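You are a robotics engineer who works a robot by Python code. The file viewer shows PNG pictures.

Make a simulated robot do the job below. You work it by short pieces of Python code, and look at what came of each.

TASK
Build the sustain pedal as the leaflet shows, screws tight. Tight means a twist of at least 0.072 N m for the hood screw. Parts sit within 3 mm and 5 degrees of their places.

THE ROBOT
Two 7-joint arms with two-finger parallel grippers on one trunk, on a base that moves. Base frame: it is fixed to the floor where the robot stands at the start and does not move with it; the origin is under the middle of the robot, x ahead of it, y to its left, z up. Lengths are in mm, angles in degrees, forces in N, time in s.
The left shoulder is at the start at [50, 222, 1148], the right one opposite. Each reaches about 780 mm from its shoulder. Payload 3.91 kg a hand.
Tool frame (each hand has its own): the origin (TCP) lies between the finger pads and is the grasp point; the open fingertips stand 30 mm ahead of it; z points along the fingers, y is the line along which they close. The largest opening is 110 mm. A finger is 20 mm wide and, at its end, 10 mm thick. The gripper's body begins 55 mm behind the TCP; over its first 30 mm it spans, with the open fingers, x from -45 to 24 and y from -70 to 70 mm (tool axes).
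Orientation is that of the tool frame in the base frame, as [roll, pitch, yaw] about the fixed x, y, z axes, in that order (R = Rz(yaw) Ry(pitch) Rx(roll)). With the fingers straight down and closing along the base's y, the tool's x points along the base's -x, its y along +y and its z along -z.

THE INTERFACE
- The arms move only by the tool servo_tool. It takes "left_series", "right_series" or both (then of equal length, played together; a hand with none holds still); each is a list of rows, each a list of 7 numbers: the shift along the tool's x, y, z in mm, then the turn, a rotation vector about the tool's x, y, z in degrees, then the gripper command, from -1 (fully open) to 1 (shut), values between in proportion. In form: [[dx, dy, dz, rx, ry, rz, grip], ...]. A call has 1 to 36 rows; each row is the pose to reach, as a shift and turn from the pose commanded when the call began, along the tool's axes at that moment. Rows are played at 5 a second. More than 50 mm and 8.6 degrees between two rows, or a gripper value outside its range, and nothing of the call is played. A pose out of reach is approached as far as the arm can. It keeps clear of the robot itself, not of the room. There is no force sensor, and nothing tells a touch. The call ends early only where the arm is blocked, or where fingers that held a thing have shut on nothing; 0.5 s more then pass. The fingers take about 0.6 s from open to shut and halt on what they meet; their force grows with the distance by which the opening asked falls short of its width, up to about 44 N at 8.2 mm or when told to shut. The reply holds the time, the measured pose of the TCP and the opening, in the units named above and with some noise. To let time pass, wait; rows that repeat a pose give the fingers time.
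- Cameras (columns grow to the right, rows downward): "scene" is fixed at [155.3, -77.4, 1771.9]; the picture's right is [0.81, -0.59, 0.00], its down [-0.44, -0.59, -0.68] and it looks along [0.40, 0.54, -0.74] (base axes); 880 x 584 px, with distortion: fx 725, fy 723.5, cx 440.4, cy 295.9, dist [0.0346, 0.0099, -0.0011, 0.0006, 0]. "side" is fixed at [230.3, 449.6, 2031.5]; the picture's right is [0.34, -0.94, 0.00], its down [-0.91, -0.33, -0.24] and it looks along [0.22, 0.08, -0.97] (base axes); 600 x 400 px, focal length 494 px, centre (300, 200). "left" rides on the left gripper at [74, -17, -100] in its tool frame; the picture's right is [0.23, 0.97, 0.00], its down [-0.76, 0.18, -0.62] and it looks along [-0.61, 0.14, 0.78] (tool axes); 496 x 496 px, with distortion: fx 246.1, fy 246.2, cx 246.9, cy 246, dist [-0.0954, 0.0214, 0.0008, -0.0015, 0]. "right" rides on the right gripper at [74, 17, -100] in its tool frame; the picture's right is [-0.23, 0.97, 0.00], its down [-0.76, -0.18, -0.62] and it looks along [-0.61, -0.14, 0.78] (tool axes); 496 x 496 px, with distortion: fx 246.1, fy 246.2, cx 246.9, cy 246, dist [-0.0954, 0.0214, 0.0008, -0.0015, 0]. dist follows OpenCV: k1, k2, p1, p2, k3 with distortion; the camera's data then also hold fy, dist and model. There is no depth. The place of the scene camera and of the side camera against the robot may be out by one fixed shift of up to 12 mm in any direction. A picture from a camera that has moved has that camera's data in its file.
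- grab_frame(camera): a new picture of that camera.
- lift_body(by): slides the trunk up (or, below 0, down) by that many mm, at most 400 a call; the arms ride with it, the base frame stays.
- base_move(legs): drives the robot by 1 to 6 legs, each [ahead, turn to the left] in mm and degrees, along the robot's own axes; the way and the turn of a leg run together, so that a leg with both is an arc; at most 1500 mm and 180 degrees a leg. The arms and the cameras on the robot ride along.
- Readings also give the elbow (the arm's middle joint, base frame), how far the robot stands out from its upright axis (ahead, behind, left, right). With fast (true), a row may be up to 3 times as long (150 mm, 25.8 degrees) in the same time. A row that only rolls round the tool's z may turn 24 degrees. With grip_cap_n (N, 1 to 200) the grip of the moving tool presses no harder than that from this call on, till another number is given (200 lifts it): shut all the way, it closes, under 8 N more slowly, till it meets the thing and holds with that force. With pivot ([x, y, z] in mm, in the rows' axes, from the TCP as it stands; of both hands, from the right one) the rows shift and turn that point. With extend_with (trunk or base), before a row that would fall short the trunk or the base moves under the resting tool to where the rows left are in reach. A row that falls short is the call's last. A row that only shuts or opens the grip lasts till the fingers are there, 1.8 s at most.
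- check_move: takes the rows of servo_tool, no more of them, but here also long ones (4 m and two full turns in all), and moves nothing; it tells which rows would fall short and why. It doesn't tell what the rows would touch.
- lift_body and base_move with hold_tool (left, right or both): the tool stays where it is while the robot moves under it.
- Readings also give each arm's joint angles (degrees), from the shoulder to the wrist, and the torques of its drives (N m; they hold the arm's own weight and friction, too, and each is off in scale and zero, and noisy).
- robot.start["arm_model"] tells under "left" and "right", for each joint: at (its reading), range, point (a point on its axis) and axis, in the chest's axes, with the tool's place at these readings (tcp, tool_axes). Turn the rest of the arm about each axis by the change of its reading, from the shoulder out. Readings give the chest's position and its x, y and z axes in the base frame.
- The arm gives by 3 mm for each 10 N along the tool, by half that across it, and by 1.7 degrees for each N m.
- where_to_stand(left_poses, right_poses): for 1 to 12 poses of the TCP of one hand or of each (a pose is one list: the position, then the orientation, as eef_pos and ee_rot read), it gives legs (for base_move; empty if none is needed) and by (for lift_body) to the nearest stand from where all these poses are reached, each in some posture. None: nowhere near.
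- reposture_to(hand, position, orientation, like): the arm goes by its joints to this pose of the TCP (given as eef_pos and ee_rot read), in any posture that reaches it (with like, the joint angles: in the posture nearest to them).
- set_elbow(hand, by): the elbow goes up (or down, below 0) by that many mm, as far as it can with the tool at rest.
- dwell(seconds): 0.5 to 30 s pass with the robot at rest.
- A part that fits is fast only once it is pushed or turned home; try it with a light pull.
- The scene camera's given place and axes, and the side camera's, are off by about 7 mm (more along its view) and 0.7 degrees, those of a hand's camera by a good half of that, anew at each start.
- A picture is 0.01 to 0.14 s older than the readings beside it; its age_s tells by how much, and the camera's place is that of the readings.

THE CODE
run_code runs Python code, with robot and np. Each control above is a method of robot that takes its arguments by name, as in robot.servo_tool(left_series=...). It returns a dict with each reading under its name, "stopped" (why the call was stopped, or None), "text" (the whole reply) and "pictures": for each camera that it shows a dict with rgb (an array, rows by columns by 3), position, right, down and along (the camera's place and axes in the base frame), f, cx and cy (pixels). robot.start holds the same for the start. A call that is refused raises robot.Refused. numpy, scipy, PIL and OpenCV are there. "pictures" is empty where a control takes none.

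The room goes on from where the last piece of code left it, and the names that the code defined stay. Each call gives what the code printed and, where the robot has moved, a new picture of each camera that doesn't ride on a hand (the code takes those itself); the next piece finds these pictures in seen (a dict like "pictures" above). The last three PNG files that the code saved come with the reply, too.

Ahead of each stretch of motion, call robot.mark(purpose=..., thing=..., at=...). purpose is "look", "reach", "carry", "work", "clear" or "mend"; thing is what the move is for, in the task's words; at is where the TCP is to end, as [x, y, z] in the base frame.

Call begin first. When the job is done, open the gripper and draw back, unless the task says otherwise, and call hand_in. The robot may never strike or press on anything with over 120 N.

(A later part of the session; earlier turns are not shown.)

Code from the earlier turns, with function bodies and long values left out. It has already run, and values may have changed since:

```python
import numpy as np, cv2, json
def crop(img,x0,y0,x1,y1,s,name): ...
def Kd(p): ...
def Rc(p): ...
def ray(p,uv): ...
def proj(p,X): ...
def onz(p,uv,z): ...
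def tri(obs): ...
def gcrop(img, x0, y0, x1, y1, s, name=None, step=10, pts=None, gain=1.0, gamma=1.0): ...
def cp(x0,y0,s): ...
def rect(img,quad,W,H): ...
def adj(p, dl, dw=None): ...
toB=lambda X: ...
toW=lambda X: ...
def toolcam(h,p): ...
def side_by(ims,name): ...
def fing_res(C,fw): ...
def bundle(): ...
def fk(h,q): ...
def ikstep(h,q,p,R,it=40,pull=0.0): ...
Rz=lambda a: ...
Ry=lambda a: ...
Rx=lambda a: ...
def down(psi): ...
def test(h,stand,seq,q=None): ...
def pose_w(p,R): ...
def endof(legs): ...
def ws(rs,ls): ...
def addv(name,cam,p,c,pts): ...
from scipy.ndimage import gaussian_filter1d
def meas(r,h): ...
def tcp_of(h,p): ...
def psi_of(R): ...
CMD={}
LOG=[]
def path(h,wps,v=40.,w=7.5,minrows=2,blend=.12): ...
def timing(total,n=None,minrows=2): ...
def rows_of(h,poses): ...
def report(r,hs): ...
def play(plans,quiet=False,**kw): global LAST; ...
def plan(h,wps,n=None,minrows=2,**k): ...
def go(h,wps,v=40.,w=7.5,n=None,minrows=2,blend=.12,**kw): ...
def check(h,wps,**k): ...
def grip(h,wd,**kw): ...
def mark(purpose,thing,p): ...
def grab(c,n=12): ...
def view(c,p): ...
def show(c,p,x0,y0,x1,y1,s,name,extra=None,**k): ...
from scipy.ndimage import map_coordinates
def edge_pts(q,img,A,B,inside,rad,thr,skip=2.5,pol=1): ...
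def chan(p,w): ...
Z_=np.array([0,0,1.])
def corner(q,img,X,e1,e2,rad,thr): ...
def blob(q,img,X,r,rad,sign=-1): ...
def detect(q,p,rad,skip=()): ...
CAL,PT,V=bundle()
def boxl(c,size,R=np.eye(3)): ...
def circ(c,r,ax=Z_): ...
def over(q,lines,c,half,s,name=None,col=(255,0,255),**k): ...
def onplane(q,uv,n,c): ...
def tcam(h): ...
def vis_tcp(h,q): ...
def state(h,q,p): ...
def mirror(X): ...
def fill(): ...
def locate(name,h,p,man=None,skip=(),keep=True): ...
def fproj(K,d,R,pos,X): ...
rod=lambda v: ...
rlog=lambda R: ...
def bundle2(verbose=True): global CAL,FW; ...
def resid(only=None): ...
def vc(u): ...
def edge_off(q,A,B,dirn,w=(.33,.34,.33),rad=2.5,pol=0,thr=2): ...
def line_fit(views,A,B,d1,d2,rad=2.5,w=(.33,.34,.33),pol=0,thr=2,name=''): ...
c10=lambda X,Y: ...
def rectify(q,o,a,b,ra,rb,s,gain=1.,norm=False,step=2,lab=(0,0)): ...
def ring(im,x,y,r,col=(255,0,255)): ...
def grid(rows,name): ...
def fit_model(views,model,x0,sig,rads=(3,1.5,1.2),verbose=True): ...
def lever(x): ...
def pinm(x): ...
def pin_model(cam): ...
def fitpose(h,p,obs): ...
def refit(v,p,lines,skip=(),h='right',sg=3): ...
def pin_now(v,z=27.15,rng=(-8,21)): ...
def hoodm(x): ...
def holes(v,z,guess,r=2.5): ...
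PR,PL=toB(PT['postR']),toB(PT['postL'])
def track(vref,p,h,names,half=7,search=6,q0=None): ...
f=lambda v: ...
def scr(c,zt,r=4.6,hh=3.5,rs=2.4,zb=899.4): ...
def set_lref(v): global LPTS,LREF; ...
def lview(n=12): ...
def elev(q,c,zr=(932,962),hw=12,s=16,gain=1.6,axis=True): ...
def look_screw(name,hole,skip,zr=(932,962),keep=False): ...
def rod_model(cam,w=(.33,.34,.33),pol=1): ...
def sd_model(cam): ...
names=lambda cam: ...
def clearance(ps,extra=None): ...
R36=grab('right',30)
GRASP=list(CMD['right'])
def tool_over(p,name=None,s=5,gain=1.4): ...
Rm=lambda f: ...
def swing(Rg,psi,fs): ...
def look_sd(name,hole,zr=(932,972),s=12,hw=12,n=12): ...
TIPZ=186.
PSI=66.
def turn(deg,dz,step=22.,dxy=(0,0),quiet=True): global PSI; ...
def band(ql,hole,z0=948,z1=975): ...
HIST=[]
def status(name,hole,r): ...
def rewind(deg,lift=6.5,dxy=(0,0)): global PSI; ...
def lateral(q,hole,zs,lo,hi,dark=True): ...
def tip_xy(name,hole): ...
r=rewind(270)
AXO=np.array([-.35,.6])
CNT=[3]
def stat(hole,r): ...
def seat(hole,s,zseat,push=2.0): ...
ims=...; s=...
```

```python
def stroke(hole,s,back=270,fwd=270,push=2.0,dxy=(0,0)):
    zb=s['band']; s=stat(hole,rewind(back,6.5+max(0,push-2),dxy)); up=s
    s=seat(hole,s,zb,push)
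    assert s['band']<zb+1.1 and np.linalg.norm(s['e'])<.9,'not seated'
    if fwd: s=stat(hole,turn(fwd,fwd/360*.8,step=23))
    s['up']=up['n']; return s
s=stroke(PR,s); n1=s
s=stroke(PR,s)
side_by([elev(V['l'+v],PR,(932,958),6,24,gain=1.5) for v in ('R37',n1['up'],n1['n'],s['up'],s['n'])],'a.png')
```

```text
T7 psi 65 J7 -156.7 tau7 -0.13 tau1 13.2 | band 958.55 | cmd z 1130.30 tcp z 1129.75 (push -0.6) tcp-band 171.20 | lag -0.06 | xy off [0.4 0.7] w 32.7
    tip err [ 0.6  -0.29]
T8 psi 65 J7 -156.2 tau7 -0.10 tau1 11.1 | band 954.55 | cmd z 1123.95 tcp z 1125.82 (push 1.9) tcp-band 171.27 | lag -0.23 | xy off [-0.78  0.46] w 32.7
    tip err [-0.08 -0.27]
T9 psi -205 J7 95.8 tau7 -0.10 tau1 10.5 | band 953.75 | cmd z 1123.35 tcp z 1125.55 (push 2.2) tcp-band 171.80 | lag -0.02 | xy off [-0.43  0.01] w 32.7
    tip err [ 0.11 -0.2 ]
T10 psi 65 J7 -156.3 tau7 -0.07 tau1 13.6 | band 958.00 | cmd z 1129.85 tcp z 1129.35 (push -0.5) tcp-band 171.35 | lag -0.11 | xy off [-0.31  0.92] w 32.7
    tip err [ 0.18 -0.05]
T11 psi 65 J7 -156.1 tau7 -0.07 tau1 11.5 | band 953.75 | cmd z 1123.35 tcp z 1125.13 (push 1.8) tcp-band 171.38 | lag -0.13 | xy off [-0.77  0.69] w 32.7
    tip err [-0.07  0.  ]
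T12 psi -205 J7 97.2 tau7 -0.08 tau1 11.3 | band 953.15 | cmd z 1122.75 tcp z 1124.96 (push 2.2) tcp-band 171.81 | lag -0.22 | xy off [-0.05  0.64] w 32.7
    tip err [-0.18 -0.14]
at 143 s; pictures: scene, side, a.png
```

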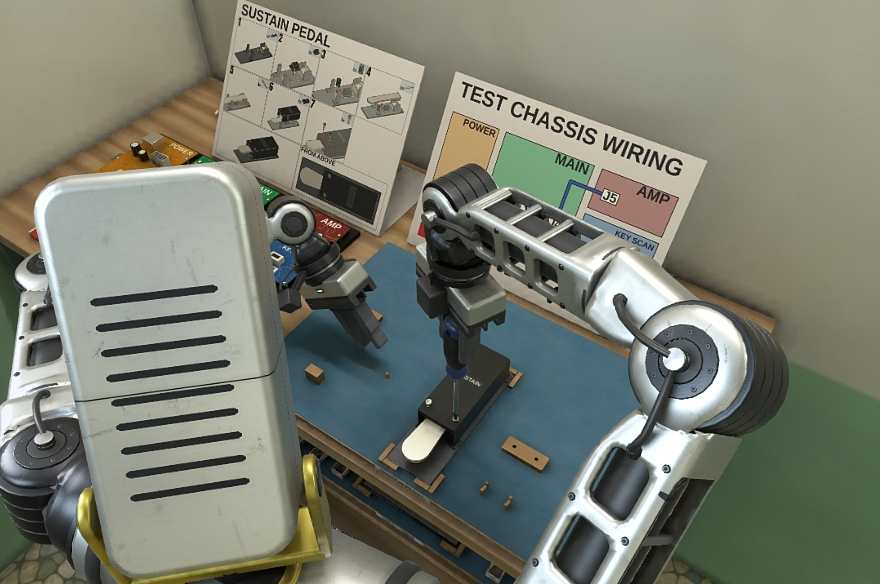

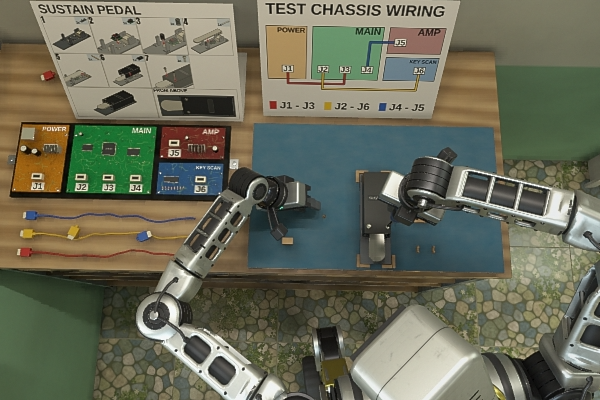

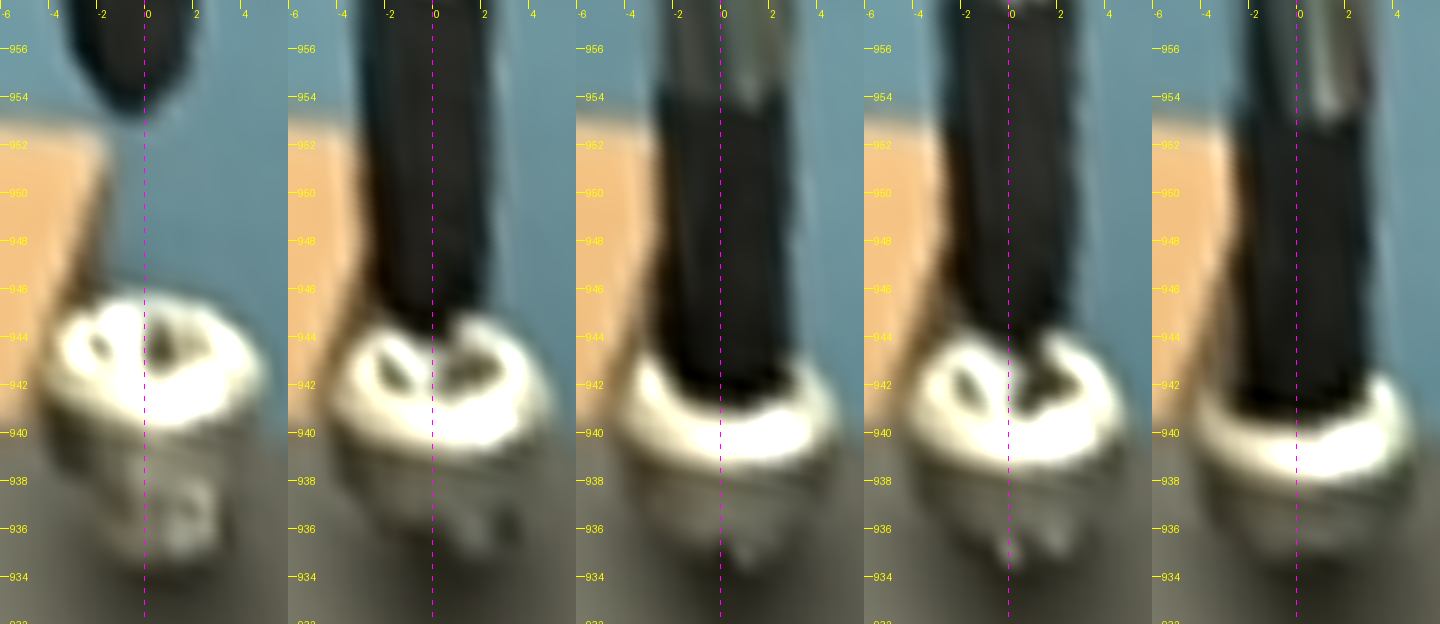

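```python
t0=np.array([r_['right_joint torques'][6] for h,c,r_ in LOG if h=='right' and r_['t']<116 and abs(c[1][2,2])>.99]); print('unloaded tau7',t0.mean(),t0.std(),len(t0)); TAU0=t0.mean()
s=stroke(PR,s,fwd=0,push=3.0)
def creep(hole,s,step=45,lim=.085,psi_end=-205):
    while PSI-step>=psi_end-1:
        b0=s['band']; s=stat(hole,turn(step,step/360*.8,step=23))
        if s['tau']-TAU0>lim or s['tau']-TAU0<-.12 or s['band']>b0+.3: return s,True
    return s,False
s,hit=creep(PR,s); print(hit)
side_by(s['ims']+[elev(V['l'+s['n']],PR,(932,950),7,23,gain=1.5)],'a.png')
```

```text
unloaded tau7 -0.1051111111111111 0.034164453406182425 45
T13 psi 65 J7 -155.9 tau7 -0.04 tau1 14.3 | band 957.85 | cmd z 1130.25 tcp z 1128.58 (push -1.7) tcp-band 170.73 | lag -0.01 | xy off [-0.6   0.52] w 32.7
    tip err [ 0.48 -0.65]
T14 psi 65 J7 -155.4 tau7 -0.08 tau1 11.2 | band 953.20 | cmd z 1121.75 tcp z 1124.61 (push 2.9) tcp-band 171.41 | lag -0.23 | xy off [-1.29  1.29] w 32.7
    tip err [0.21 0.06]
T15 psi 20 J7 -111.9 tau7 -0.03 tau1 11.4 | band 953.20 | cmd z 1121.65 tcp z 1124.52 (push 2.9) tcp-band 171.32 | lag 0.05 | xy off [-1.13  0.67] w 32.7
    tip err [ 0.25 -0.16]
T16 psi -25 J7 -68.9 tau7 -0.07 tau1 10.6 | band 953.05 | cmd z 1121.55 tcp z 1124.35 (push 2.8) tcp-band 171.30 | lag 0.26 | xy off [-0.95  0.93] w 32.7
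    tip err [ 0.07 -0.18]
T17 psi -70 J7 -25.6 tau7 -0.08 tau1 10.1 | band 952.95 | cmd z 1121.45 tcp z 1124.10 (push 2.6) tcp-band 171.15 | lag -0.14 | xy off [-0.98  0.55] w 32.7
    tip err [-0.11 -0.13]
T18 psi -115 J7 16.1 tau7 -0.14 tau1 8.9 | band 952.85 | cmd z 1121.35 tcp z 1124.29 (push 2.9) tcp-band 171.44 | lag 0.15 | xy off [-0.26  0.74] w 32.7
    tip err [-0.16 -0.12]
T19 psi -160 J7 57.8 tau7 -0.08 tau1 10.4 | band 952.55 | cmd z 1121.25 tcp z 1124.26 (push 3.0) tcp-band 171.71 | lag -0.04 | xy off [-0.71  0.08] w 32.7
    tip err [-0.16 -0.23]
T20 psi -205 J7 97.6 tau7 -0.09 tau1 9.4 | band 952.60 | cmd z 1121.15 tcp z 1124.33 (push 3.2) tcp-band 171.73 | lag 0.42 | xy off [-1.18  0.2 ] w 32.7
    tip err [-0.23 -0.04]
False
at 153 s; pictures: scene, side, a.png
```

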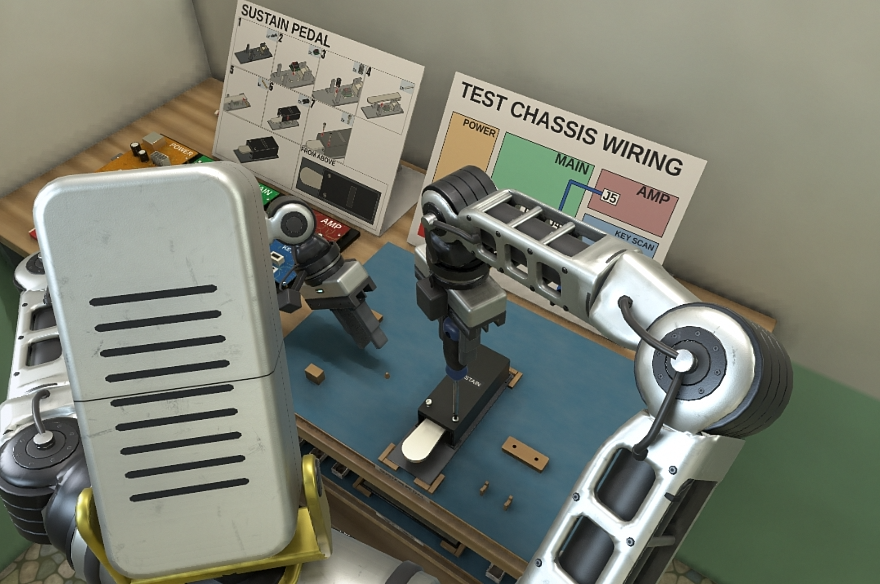

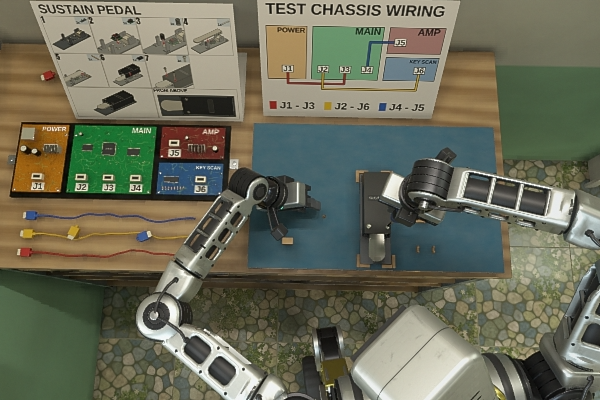

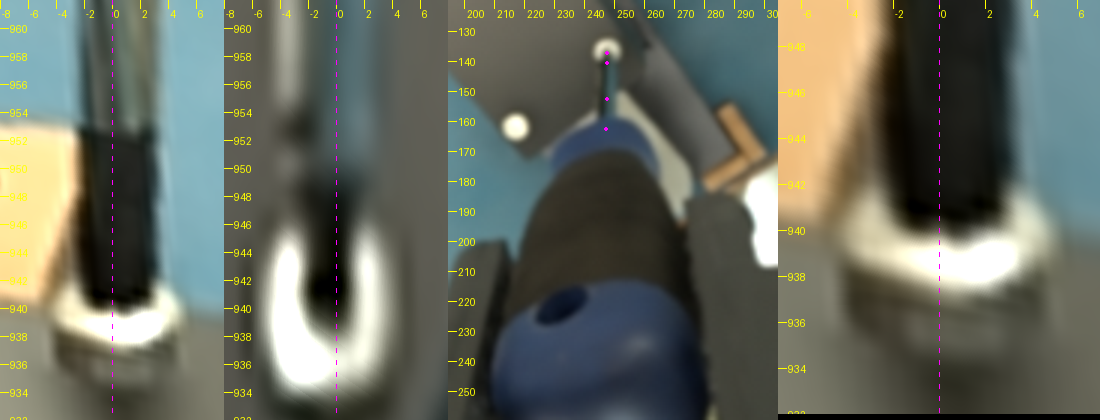

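```python
s=stroke(PR,s,fwd=0,push=3.0)
s,hit=creep(PR,s); print(hit)
side_by(s['ims']+[elev(V['l'+s['n']],PR,(932,950),7,23,gain=1.5)],'a.png')
```

```text
T21 psi 65 J7 -156.4 tau7 -0.06 tau1 13.8 | band 957.05 | cmd z 1128.65 tcp z 1128.55 (push -0.1) tcp-band 171.50 | lag -0.02 | xy off [-0.58  0.86] w 32.7
    tip err [-0.25  0.46]
T22 psi 65 J7 -156.4 tau7 -0.10 tau1 11.7 | band 952.65 | cmd z 1121.20 tcp z 1123.92 (push 2.7) tcp-band 171.27 | lag -0.22 | xy off [-0.84  0.47] w 32.7
    tip err [-0.1   0.17]
T23 psi 20 J7 -112.9 tau7 -0.07 tau1 11.3 | band 952.45 | cmd z 1121.10 tcp z 1123.97 (push 2.9) tcp-band 171.52 | lag -0.03 | xy off [-1.21  0.78] w 32.7
    tip err [0.08 0.12]
T24 psi -25 J7 -70.0 tau7 -0.07 tau1 10.8 | band 952.40 | cmd z 1121.00 tcp z 1123.66 (push 2.7) tcp-band 171.26 | lag 0.26 | xy off [-0.97  0.24] w 32.7
    tip err [0.16 0.02]
T25 psi -70 J7 -27.0 tau7 -0.07 tau1 11.2 | band 952.35 | cmd z 1120.90 tcp z 1123.45 (push 2.5) tcp-band 171.10 | lag 0.04 | xy off [-0.87  0.18] w 32.7
    tip err [ 0.1  -0.09]
T26 psi -115 J7 14.3 tau7 0.06 tau1 10.2 | band 952.20 | cmd z 1120.80 tcp z 1123.55 (push 2.8) tcp-band 171.35 | lag 0.60 | xy off [-0.98  0.73] w 32.7
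    tip err [-0.05  0.  ]
True
at 160 s; pictures: scene, side, a.png
```

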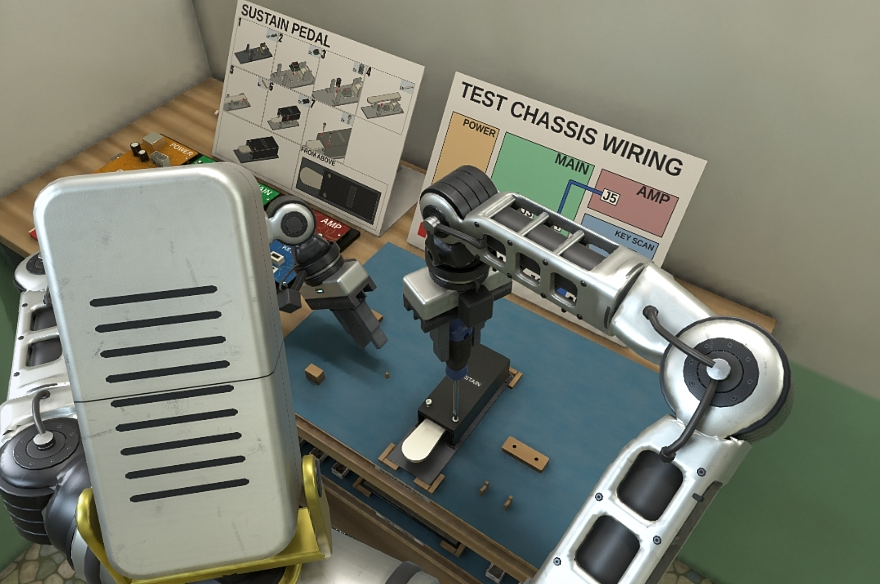

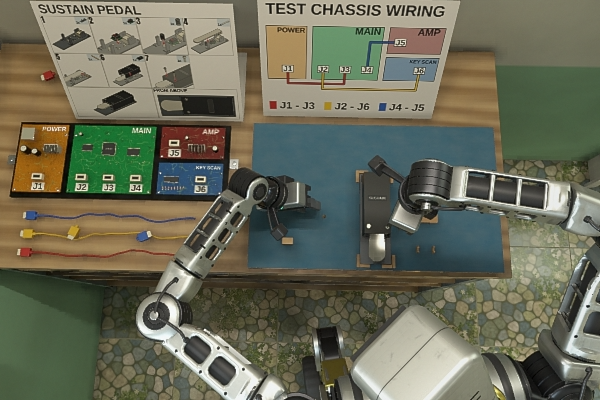

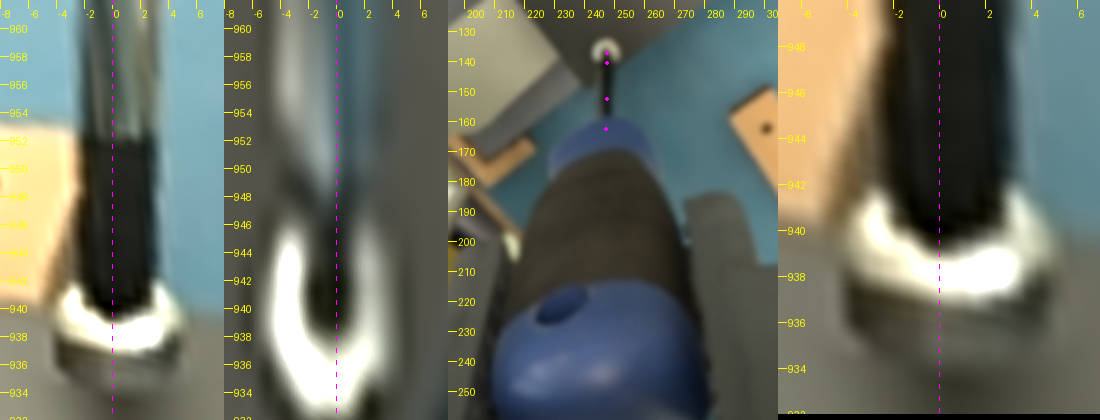

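```python
s=stat(PR,turn(3,0)); print('twist',s['tau']-TAU0)
side_by([tool_over(V[v],s=4,gain=2) for v in('T18','T26',s['n'])],'a.png')
```

```text
T27 psi -118 J7 17.1 tau7 0.09 tau1 10.3 | band 952.30 | cmd z 1120.80 tcp z 1123.58 (push 2.8) tcp-band 171.28 | lag 0.67 | xy off [-1.07 -0.09] w 32.7
    tip err [-0.   -0.08]
twist 0.1951111111111111
at 161 s; pictures: scene, side, a.png
```

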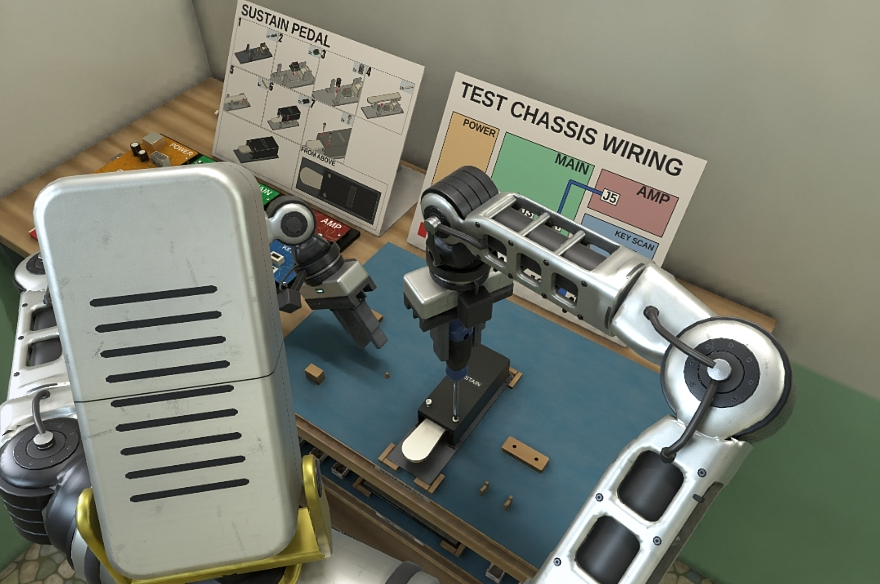

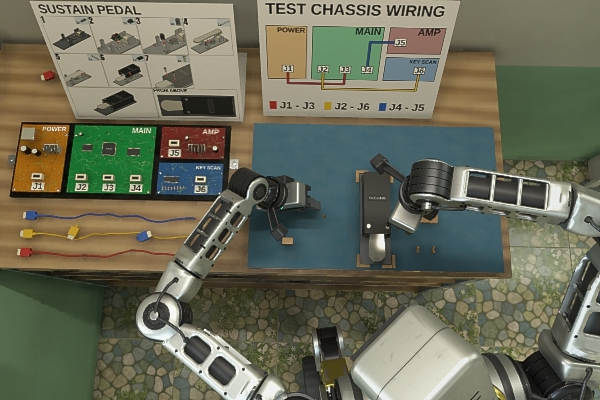

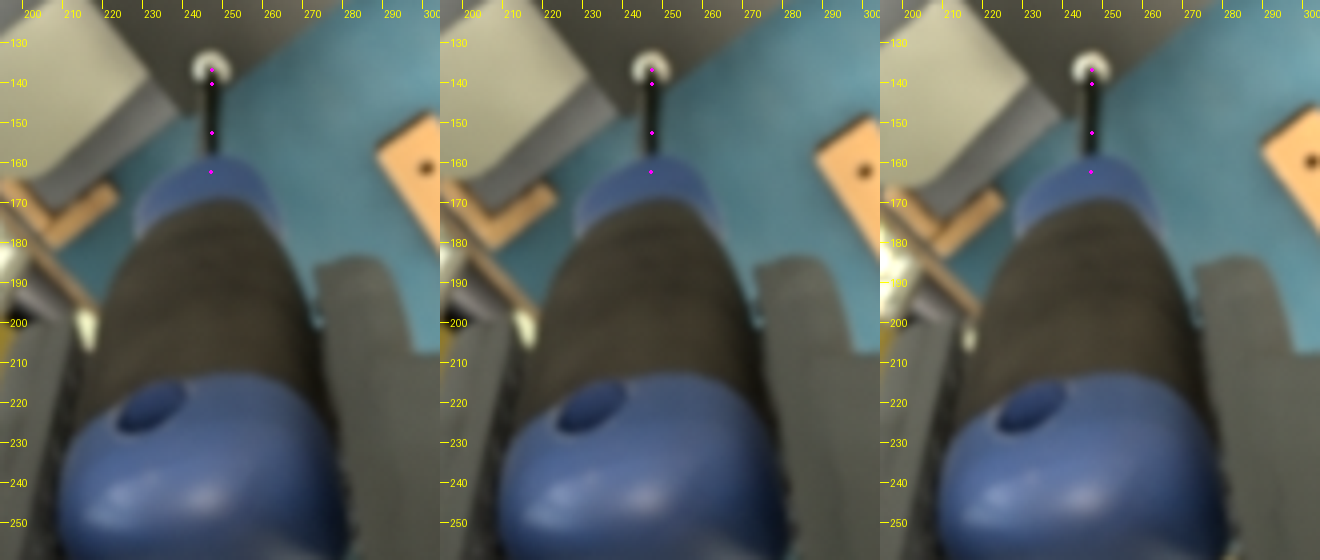

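```python
p0=CMD['right'][0]; t=np.r_[p0[:2]+PL[:2]-PR[:2],955.5+171.5+5.5]
mark('carry','screwdriver',t)
ps=[(p0+[0,0,2.5],down(PSI+1.5),0),(p0+[0,0,9],down(PSI+2),0)]
n=9; sp=np.r_[.5,np.ones(n-2),.5]; f=np.cumsum(sp)/sp.sum(); p1=p0+[0,0,9]
for x in f: ps.append((p1+(t-p1)*x+[0,0,4*np.sin(np.pi*x)],down(PSI+2+(62-PSI-2)*x),0))
tx=robot.check_move(right_series=rows_of('right',ps))['text']; print(tx)
try:
    r=play({'right':ps}); PSI=62.
    s=stat(PL,r); tip_xy(s['n'],PL); side_by(s['ims'],'a.png')
except robot.Refused as e: print('refused',e)
```

```text
every row is in reach
refused row 3 steps farther than a row can; nothing moved
at 161 s; pictures: scene, side
```

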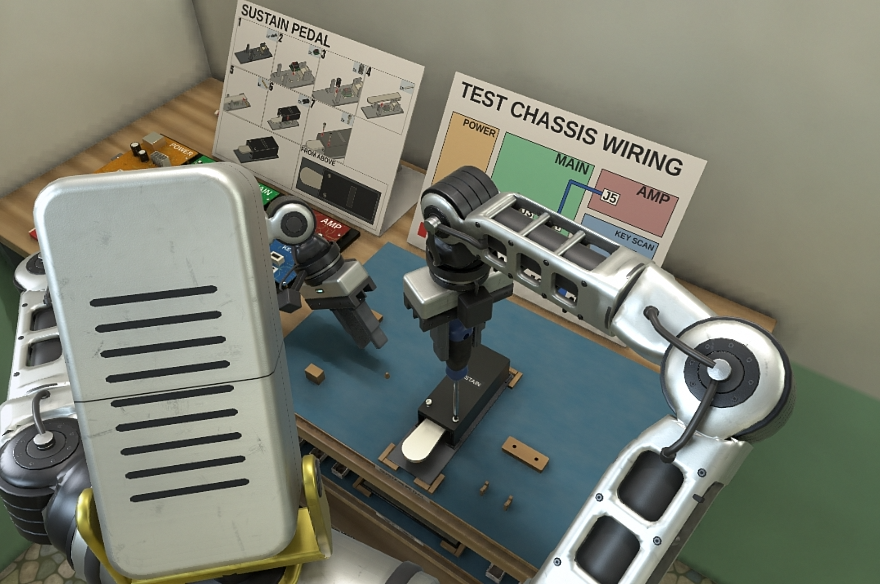

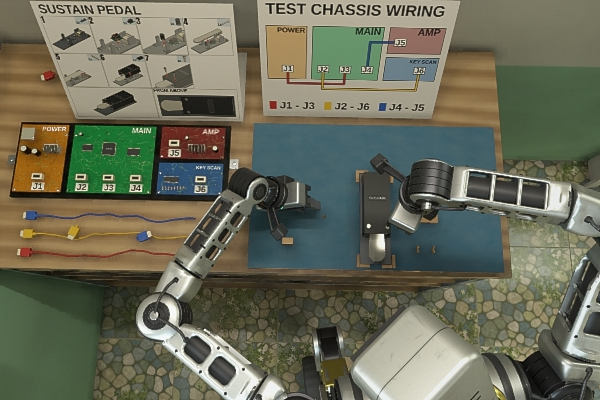

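```python
ps=[(p0+[0,0,2.5],down(PSI+1.5),0),(p0+[0,0,9],down(PSI+2),0)]
for i,x in enumerate((.15,.5,.85,1)): ps.append((p1+(t-p1)*x+[0,0,3*np.sin(np.pi*x)],down(PSI+2+8.2*(i+1)),0))
a0=PSI+2+8.2*4; sp=np.r_[.8,np.ones(5),.5]
for x in np.cumsum(sp)/sp.sum(): ps.append((t,down(a0+(62-a0)*x),0))
r=play({'right':ps}); PSI=62.
s=stat(PL,r); tip_xy(s['n'],PL); side_by(s['ims']+[elev(V['l'+s['n']],PR,(932,950),7,23,gain=1.5)],'a.png')
```

```text
t 163.7 right at [ 575.09  204.37 1132.  ] psi 62.0 off [-0.7  -0.06 -0.5 ] [-0.18  0.09 -0.  ] w 32.7 
   q [109.5, 10.7, -81.0, 86.5, -71.1, 103.4, -153.5] tau [14.37, 1.3, 7.0, -0.62, 0.27, 0.08, -0.07] chest z 1148.8
T28 psi 62 J7 -153.5 tau7 -0.07 tau1 14.4 | band 960.60 | cmd z 1132.50 tcp z 1131.76 (push -0.7) tcp-band 171.16 | lag -0.01 | xy off [0.44 0.53] w 32.7
    tip err [ 0.45 -0.43]
   axis tip off [0.1  0.17] left view lateral -0.25 (axis predicts -0.13)
at 164 s; pictures: scene, side, a.png
```

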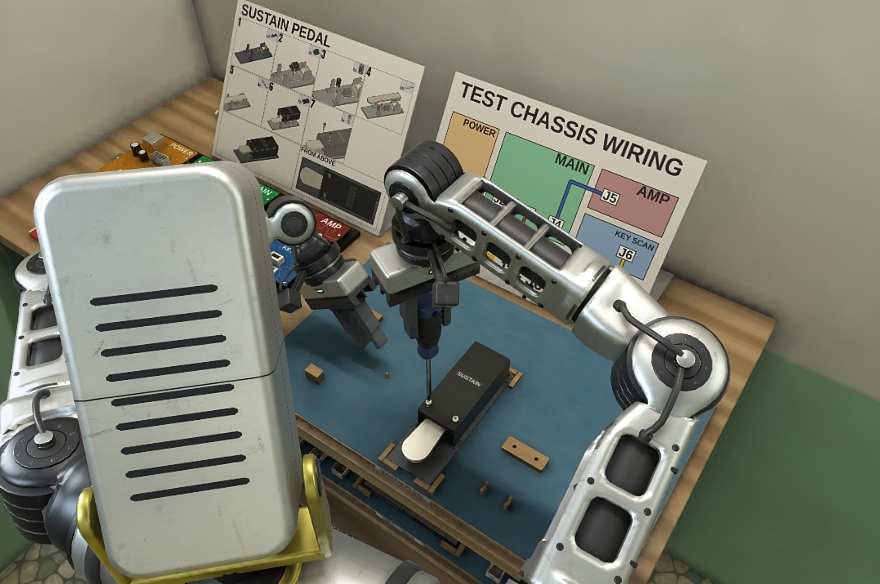

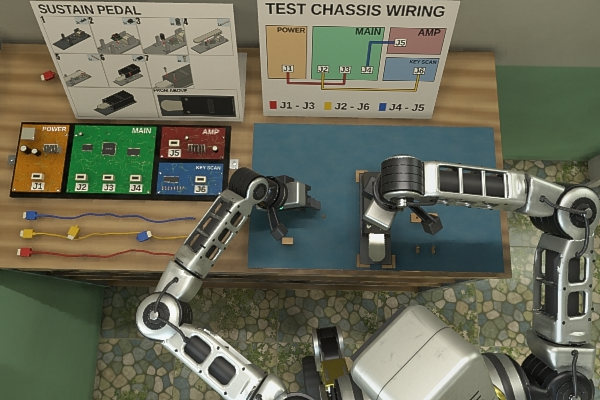

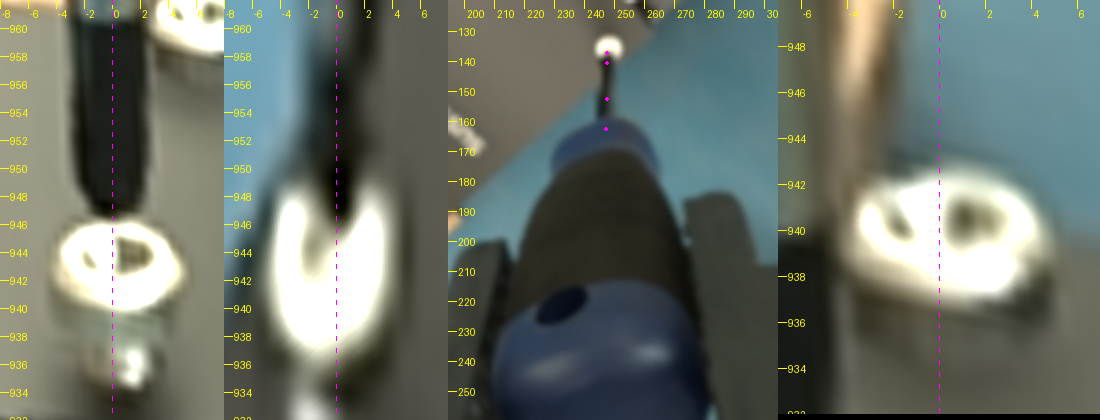

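```python
mark('work','hood screw',np.r_[PL[:2],1124])
s=seat(PL,s,955.7); TOT=0
assert s['band']<956.9 and np.linalg.norm(s['e'])<.9
s=stat(PL,turn(270,.9,step=23)); n1=s; TOT+=270
s=stroke(PL,s); TOT+=270
side_by([elev(V['l'+v],PL,(932,958),6,24,gain=1.5) for v in ('T28','T29',n1['n'],s['up'],s['n'])],'a.png')
```

```text
T29 psi 62 J7 -152.9 tau7 -0.07 tau1 10.6 | band 956.30 | cmd z 1125.30 tcp z 1127.61 (push 2.3) tcp-band 171.31 | lag -0.24 | xy off [-0.82  1.04] w 32.7
    tip err [-0.05 -0.19]
T30 psi -208 J7 98.7 tau7 -0.12 tau1 10.5 | band 954.75 | cmd z 1124.40 tcp z 1126.78 (push 2.4) tcp-band 172.03 | lag 0.11 | xy off [-1.11  0.2 ] w 32.7
    tip err [-0.16 -0.28]
T31 psi 62 J7 -153.2 tau7 -0.14 tau1 13.6 | band 958.40 | cmd z 1130.90 tcp z 1129.94 (push -1.0) tcp-band 171.54 | lag 0.12 | xy off [-0.08  1.04] w 32.7
    tip err [0.84 0.38]
T32 psi 62 J7 -152.5 tau7 -0.08 tau1 10.6 | band 954.75 | cmd z 1124.35 tcp z 1126.43 (push 2.1) tcp-band 171.68 | lag 0.01 | xy off [-1.63  0.94] w 32.7
    tip err [ 0.   -0.13]
T33 psi -208 J7 100.2 tau7 -0.03 tau1 10.1 | band 954.10 | cmd z 1123.75 tcp z 1126.25 (push 2.5) tcp-band 172.15 | lag -0.14 | xy off [-1.4   0.32] w 32.7
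    tip err [-0.25 -0.14]
at 175 s; pictures: scene, side, a.png
```

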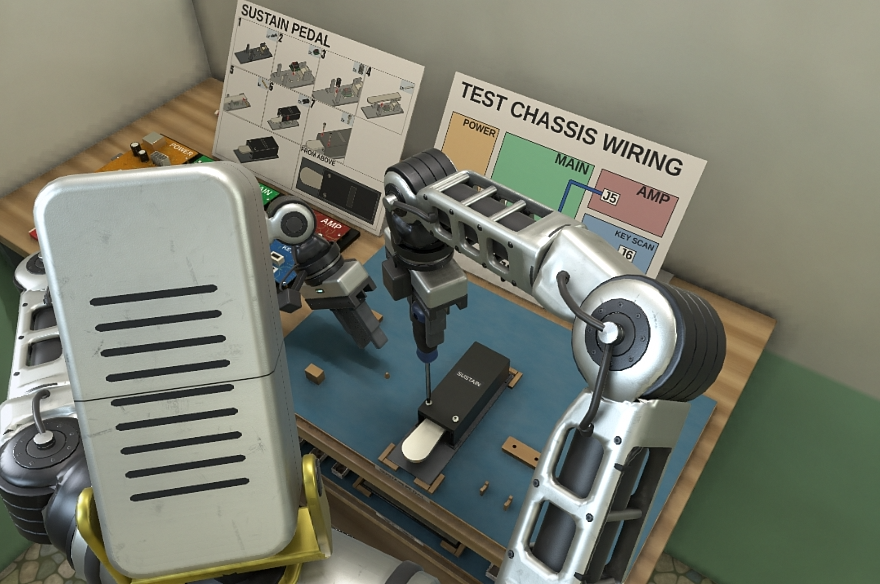

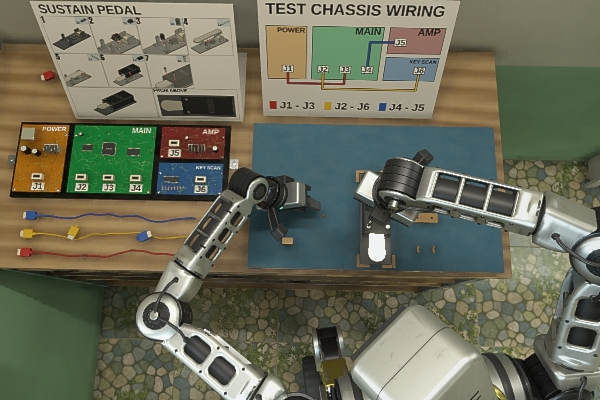

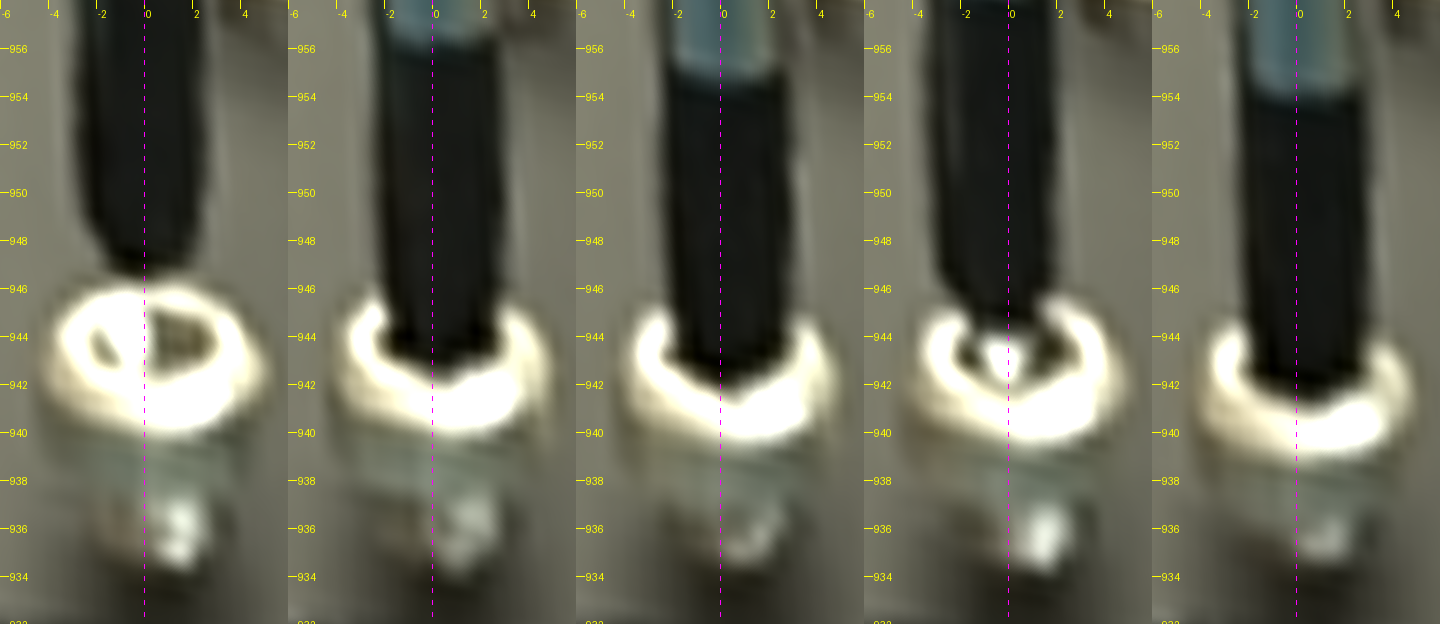

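```python
for i in range(2):
    s=stroke(PL,s); TOT+=270
    assert s['tau']-TAU0<.11
s=stroke(PL,s,fwd=270,push=2.6); TOT+=270; print(TOT,s['tau']-TAU0)
side_by(s['ims']+[elev(V['l'+s['n']],PL,(932,950),7,23,gain=1.5)],'a.png')
```

```text
T34 psi 62 J7 -153.0 tau7 -0.15 tau1 13.3 | band 957.55 | cmd z 1130.25 tcp z 1129.75 (push -0.5) tcp-band 172.20 | lag 0.08 | xy off [-1.19  1.6 ] w 32.7
    tip err [-1.34  0.96]
T35 psi 62 J7 -153.1 tau7 -0.12 tau1 13.8 | band 957.80 | cmd z 1130.25 tcp z 1129.63 (push -0.6) tcp-band 171.83 | lag 0.01 | xy off [-0.56  0.79] w 32.7
    tip err [-0.64  0.31]
T36 psi 62 J7 -153.0 tau7 -0.07 tau1 11.8 | band 954.30 | cmd z 1123.70 tcp z 1125.82 (push 2.1) tcp-band 171.52 | lag -0.01 | xy off [-0.38 -0.04] w 32.7
    tip err [-0.19 -0.19]
T37 psi -208 J7 100.3 tau7 -0.09 tau1 10.7 | band 953.65 | cmd z 1123.10 tcp z 1125.72 (push 2.6) tcp-band 172.07 | lag -0.00 | xy off [0.19 0.23] w 32.7
    tip err [-0.21 -0.24]
T38 psi 62 J7 -152.8 tau7 -0.05 tau1 13.9 | band 957.45 | cmd z 1129.60 tcp z 1128.84 (push -0.8) tcp-band 171.39 | lag -0.01 | xy off [-0.02 -0.54] w 32.7
    tip err [ 0.16 -0.5 ]
T39 psi 62 J7 -152.4 tau7 -0.09 tau1 12.2 | band 953.70 | cmd z 1123.25 tcp z 1125.26 (push 2.0) tcp-band 171.56 | lag -0.24 | xy off [-0.82  0.4 ] w 32.7
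    tip err [-0.15 -0.05]
T40 psi -208 J7 102.0 tau7 -0.04 tau1 11.0 | band 952.95 | cmd z 1122.65 tcp z 1125.18 (push 2.5) tcp-band 172.23 | lag -0.13 | xy off [-1.08 -0.03] w 32.7
    tip err [-0.26 -0.3 ]
T41 psi 62 J7 -153.7 tau7 -0.13 tau1 13.3 | band 957.60 | cmd z 1129.75 tcp z 1128.65 (push -1.1) tcp-band 171.05 | lag 0.04 | xy off [ 0.11 -0.37] w 32.7
    tip err [ 0.34 -1.08]
T42 psi 62 J7 -153.2 tau7 -0.08 tau1 12.0 | band 952.90 | cmd z 1121.95 tcp z 1124.61 (push 2.7) tcp-band 171.71 | lag -0.14 | xy off [-0.95  1.03] w 32.7
    tip err [0.05 0.09]
T43 psi -208 J7 98.6 tau7 -0.10 tau1 10.4 | band 952.20 | cmd z 1121.35 tcp z 1124.54 (push 3.2) tcp-band 172.34 | lag -0.04 | xy off [-0.97  1.48] w 32.7
    tip err [-0.39  0.02]
1350 0.005111111111111094
at 197 s; pictures: scene, side, a.png
```

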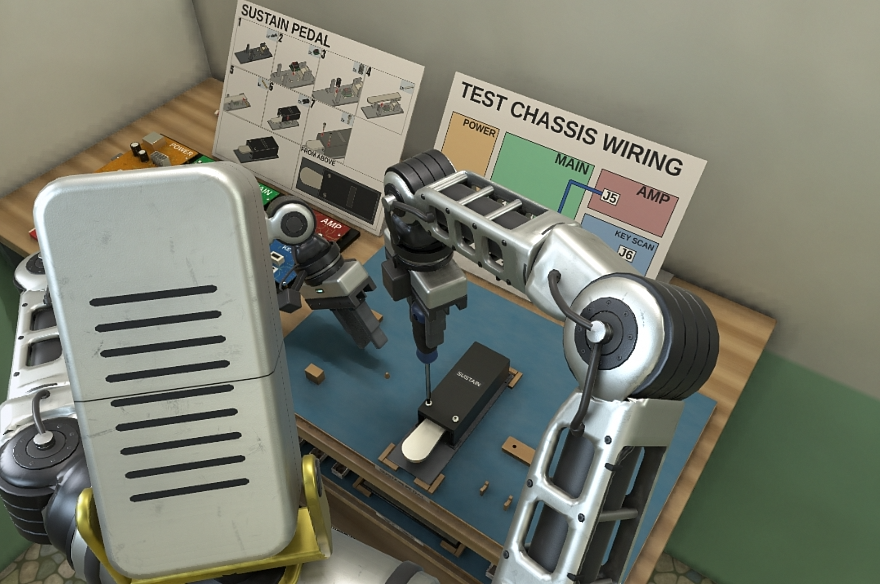

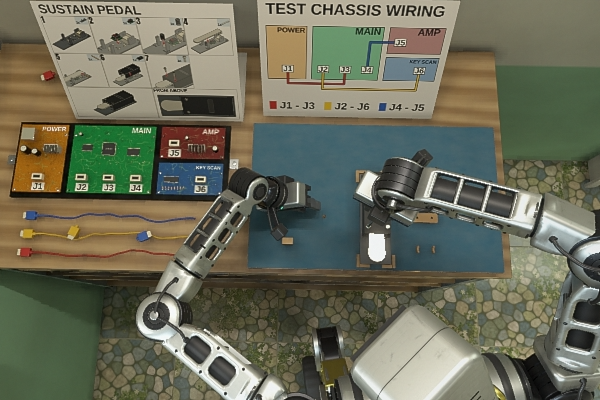

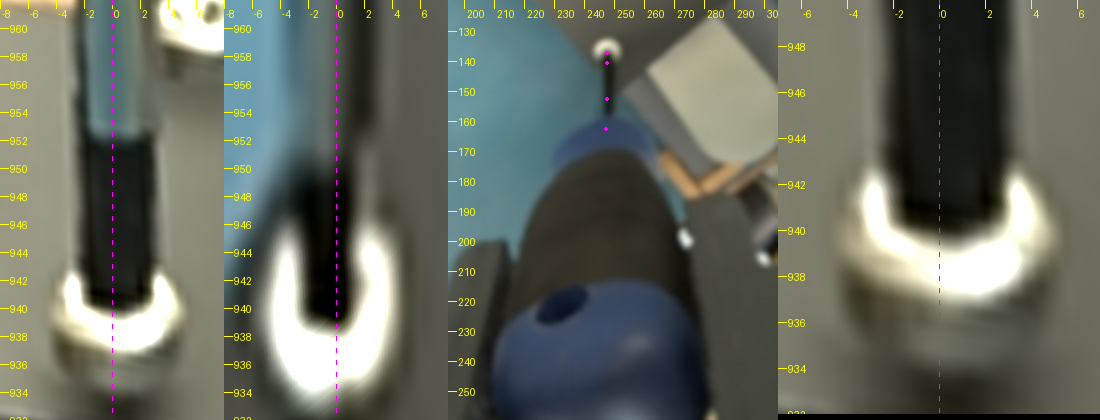

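```python
s=stroke(PL,s,fwd=0,push=2.8)
for st in (80,45,30,20,15,15,15,15,15,15):
    b0=s['band']; s=stat(PL,turn(st,st/360*.8,step=23)); TOT+=st
    if s['tau']-TAU0>.11 or s['band']>b0+.35: break
print(TOT,s['tau']-TAU0)
side_by(s['ims']+[elev(V['l'+s['n']],PL,(932,950),7,23,gain=1.5)],'a.png')
```

```text
T44 psi 62 J7 -153.0 tau7 -0.14 tau1 13.9 | band 956.05 | cmd z 1128.65 tcp z 1128.26 (push -0.4) tcp-band 172.21 | lag -0.15 | xy off [-0.74  1.57] w 32.7
    tip err [0.39 1.03]
T45 psi 62 J7 -152.8 tau7 -0.04 tau1 10.6 | band 952.35 | cmd z 1121.00 tcp z 1123.96 (push 3.0) tcp-band 171.61 | lag -0.13 | xy off [-1.46  0.78] w 32.7
    tip err [-0.   0.1]
T46 psi -18 J7 -75.7 tau7 -0.06 tau1 11.6 | band 952.20 | cmd z 1120.82 tcp z 1124.02 (push 3.2) tcp-band 171.82 | lag 0.15 | xy off [-0.98  0.65] w 32.7
    tip err [ 0.16 -0.18]
T47 psi -63 J7 -32.7 tau7 -0.06 tau1 11.3 | band 952.20 | cmd z 1120.72 tcp z 1123.53 (push 2.8) tcp-band 171.33 | lag 0.15 | xy off [-1.14 -0.26] w 32.7
    tip err [ 0.08 -0.47]
T48 psi -93 J7 -3.9 tau7 -0.03 tau1 11.3 | band 952.10 | cmd z 1120.66 tcp z 1123.66 (push 3.0) tcp-band 171.56 | lag -0.12 | xy off [-1.03 -0.39] w 32.7
    tip err [-0.04 -0.53]
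T49 psi -113 J7 14.0 tau7 0.07 tau1 10.7 | band 952.05 | cmd z 1120.61 tcp z 1123.70 (push 3.1) tcp-band 171.65 | lag 0.25 | xy off [-1.09 -0.58] w 32.7
    tip err [-0.17 -0.36]
1525 0.1751111111111111
at 206 s; pictures: scene, side, a.png
```

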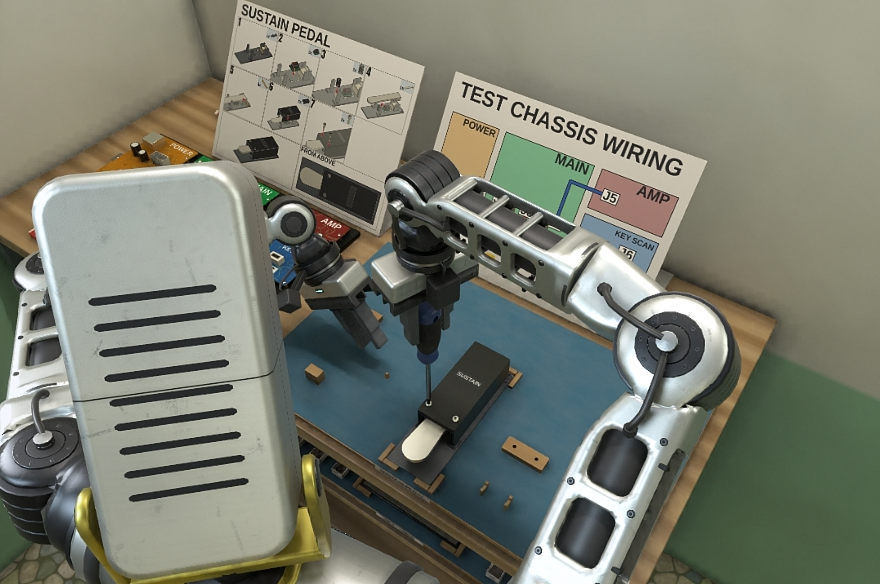

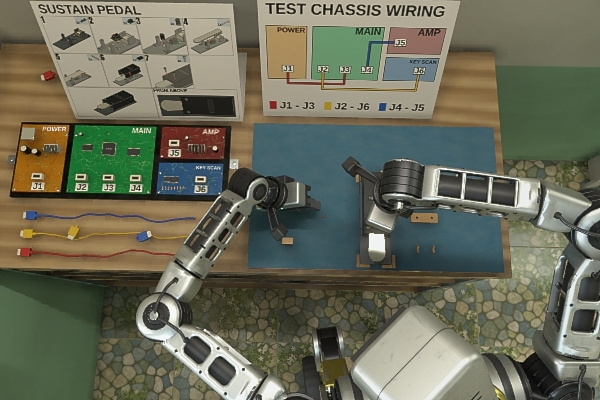

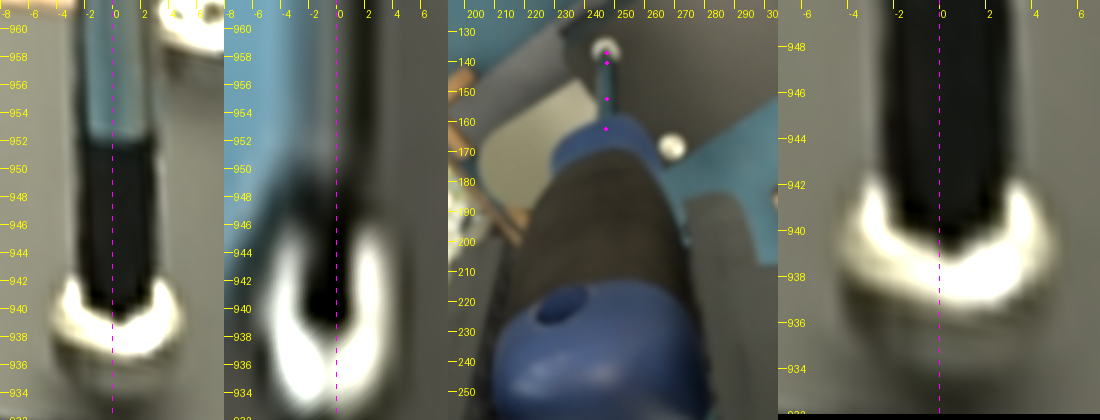

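```python
s=stat(PL,turn(3,0)); print('twist',s['tau']-TAU0)
p0=CMD['right'][0]; Rg_=GRASP[1]; pg_=GRASP[0]
Rs_=swing(Rg_,PSI+2,[(.62,.62),(.28,.28)])
tips=[np.array([545,140,985.]),np.array([515,95,970.])]
wp=[(p0+[0,0,32],down(PSI+2),0,10)]+[(t-R@[0,0,TIPZ],R,0) for t,R in zip(tips,Rs_)]+[(pg_+[0,-6,48],Rg_,0),(pg_+[0,-1,.2],Rg_,0,10)]
check('right',wp,v=35,w=7.5)
ps=plan('right',wp,v=35,w=7.5); print(clearance(ps,[[0,0,186]])); print(np.array([p+R@[0,0,186] for p,R,g in ps]).round().T)
print(np.array([p+R@[-45,0,-55] for p,R,g in ps]).round().T[:,-9:])
```

```text
T50 psi -116 J7 16.7 tau7 0.09 tau1 11.0 | band 952.10 | cmd z 1120.61 tcp z 1123.87 (push 3.3) tcp-band 171.77 | lag 0.37 | xy off [-0.9  -0.49] w 32.7
    tip err [-0.11 -0.31]
twist 0.1951111111111111
23 rows: every row is in reach
[-9, -2, 8, 15, 18, 20, 23, 28, 31, 31, 69, 66, 63, 59, 53, 46, 28, 12, 2, -8, -17, -25, -27]
[[576. 576. 576. 575. 572. 567. 561. 555. 548. 541. 535. 527. 521. 515. 512. 509. 506. 505. 505. 505. 505. 505. 505.]
 [204. 204. 204. 201. 195. 184. 172. 159. 147. 136. 126. 116. 106. 101. 100. 100.  99.  98.  99. 100. 101. 102. 102.]
 [937. 944. 954. 961. 964. 966. 969. 974. 977. 977. 975. 972. 969. 965. 959. 952. 945. 937. 927. 918. 908. 901. 898.]]
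[[ 512.  511.  511.  510.  510.  510.  510.  510.  510.]
 [-144. -145. -146. -145. -144. -143. -142. -141. -141.]
 [ 987.  952.  925.  907.  895.  886.  876.  869.  867.]]
at 206 s; pictures: scene, side
```

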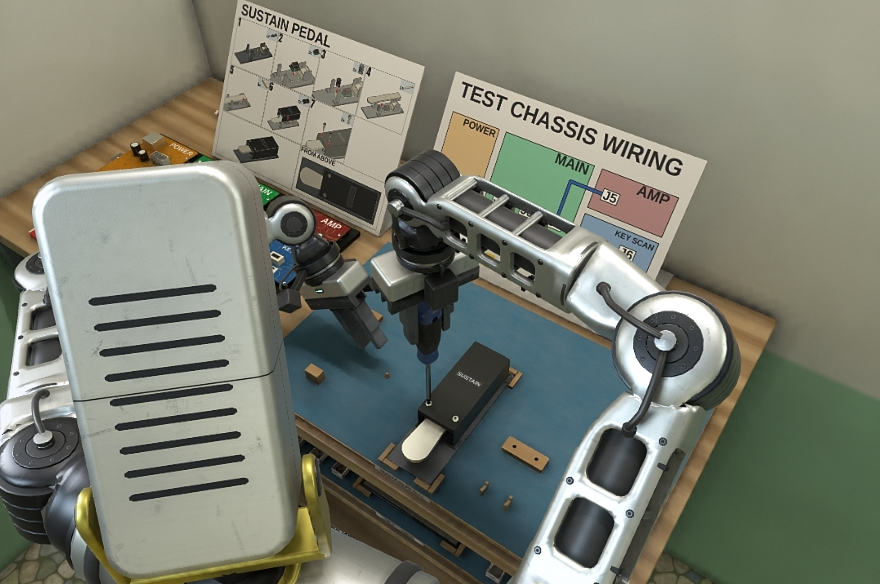

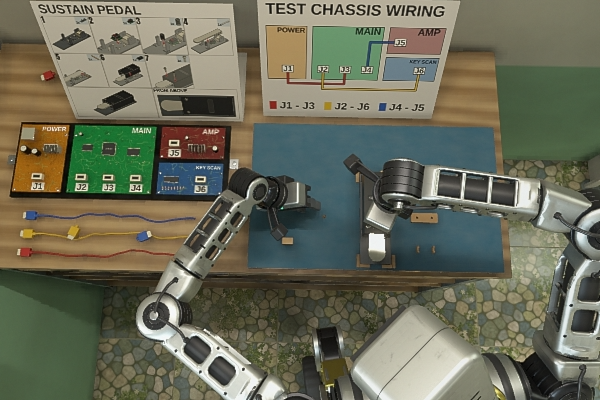

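```python
ps[0]=(ps[0][0],down(PSI+1.5),0); ps[1]=(ps[1][0],down(PSI+2),0); ps[2]=(ps[2][0],down(PSI+2),0)
mark('carry','screwdriver',pg_)
r=play({'right':ps})
R40=grab('right',10); ql=lview(20)
side_by([tool_over(R36,s=3.4),tool_over(R40,s=3.4),elev(ql,PR,(932,950),7,26,gain=1.5),elev(ql,PL,(932,950),7,26,gain=1.5)],'a.png')
```

```text
t 210.9 right at [508.63 -84.43 909.  ] psi -89.1 off [-0.36 -0.57  0.43] [-0.28  0.03  0.13] w 32.7 
   q [87.3, 87.1, -136.0, 105.6, 5.9, 65.0, -140.4] tau [5.43, 1.12, 5.63, 2.17, 0.8, 0.94, -0.05] chest z 1147.5
at 211 s; pictures: scene, side, a.png
```

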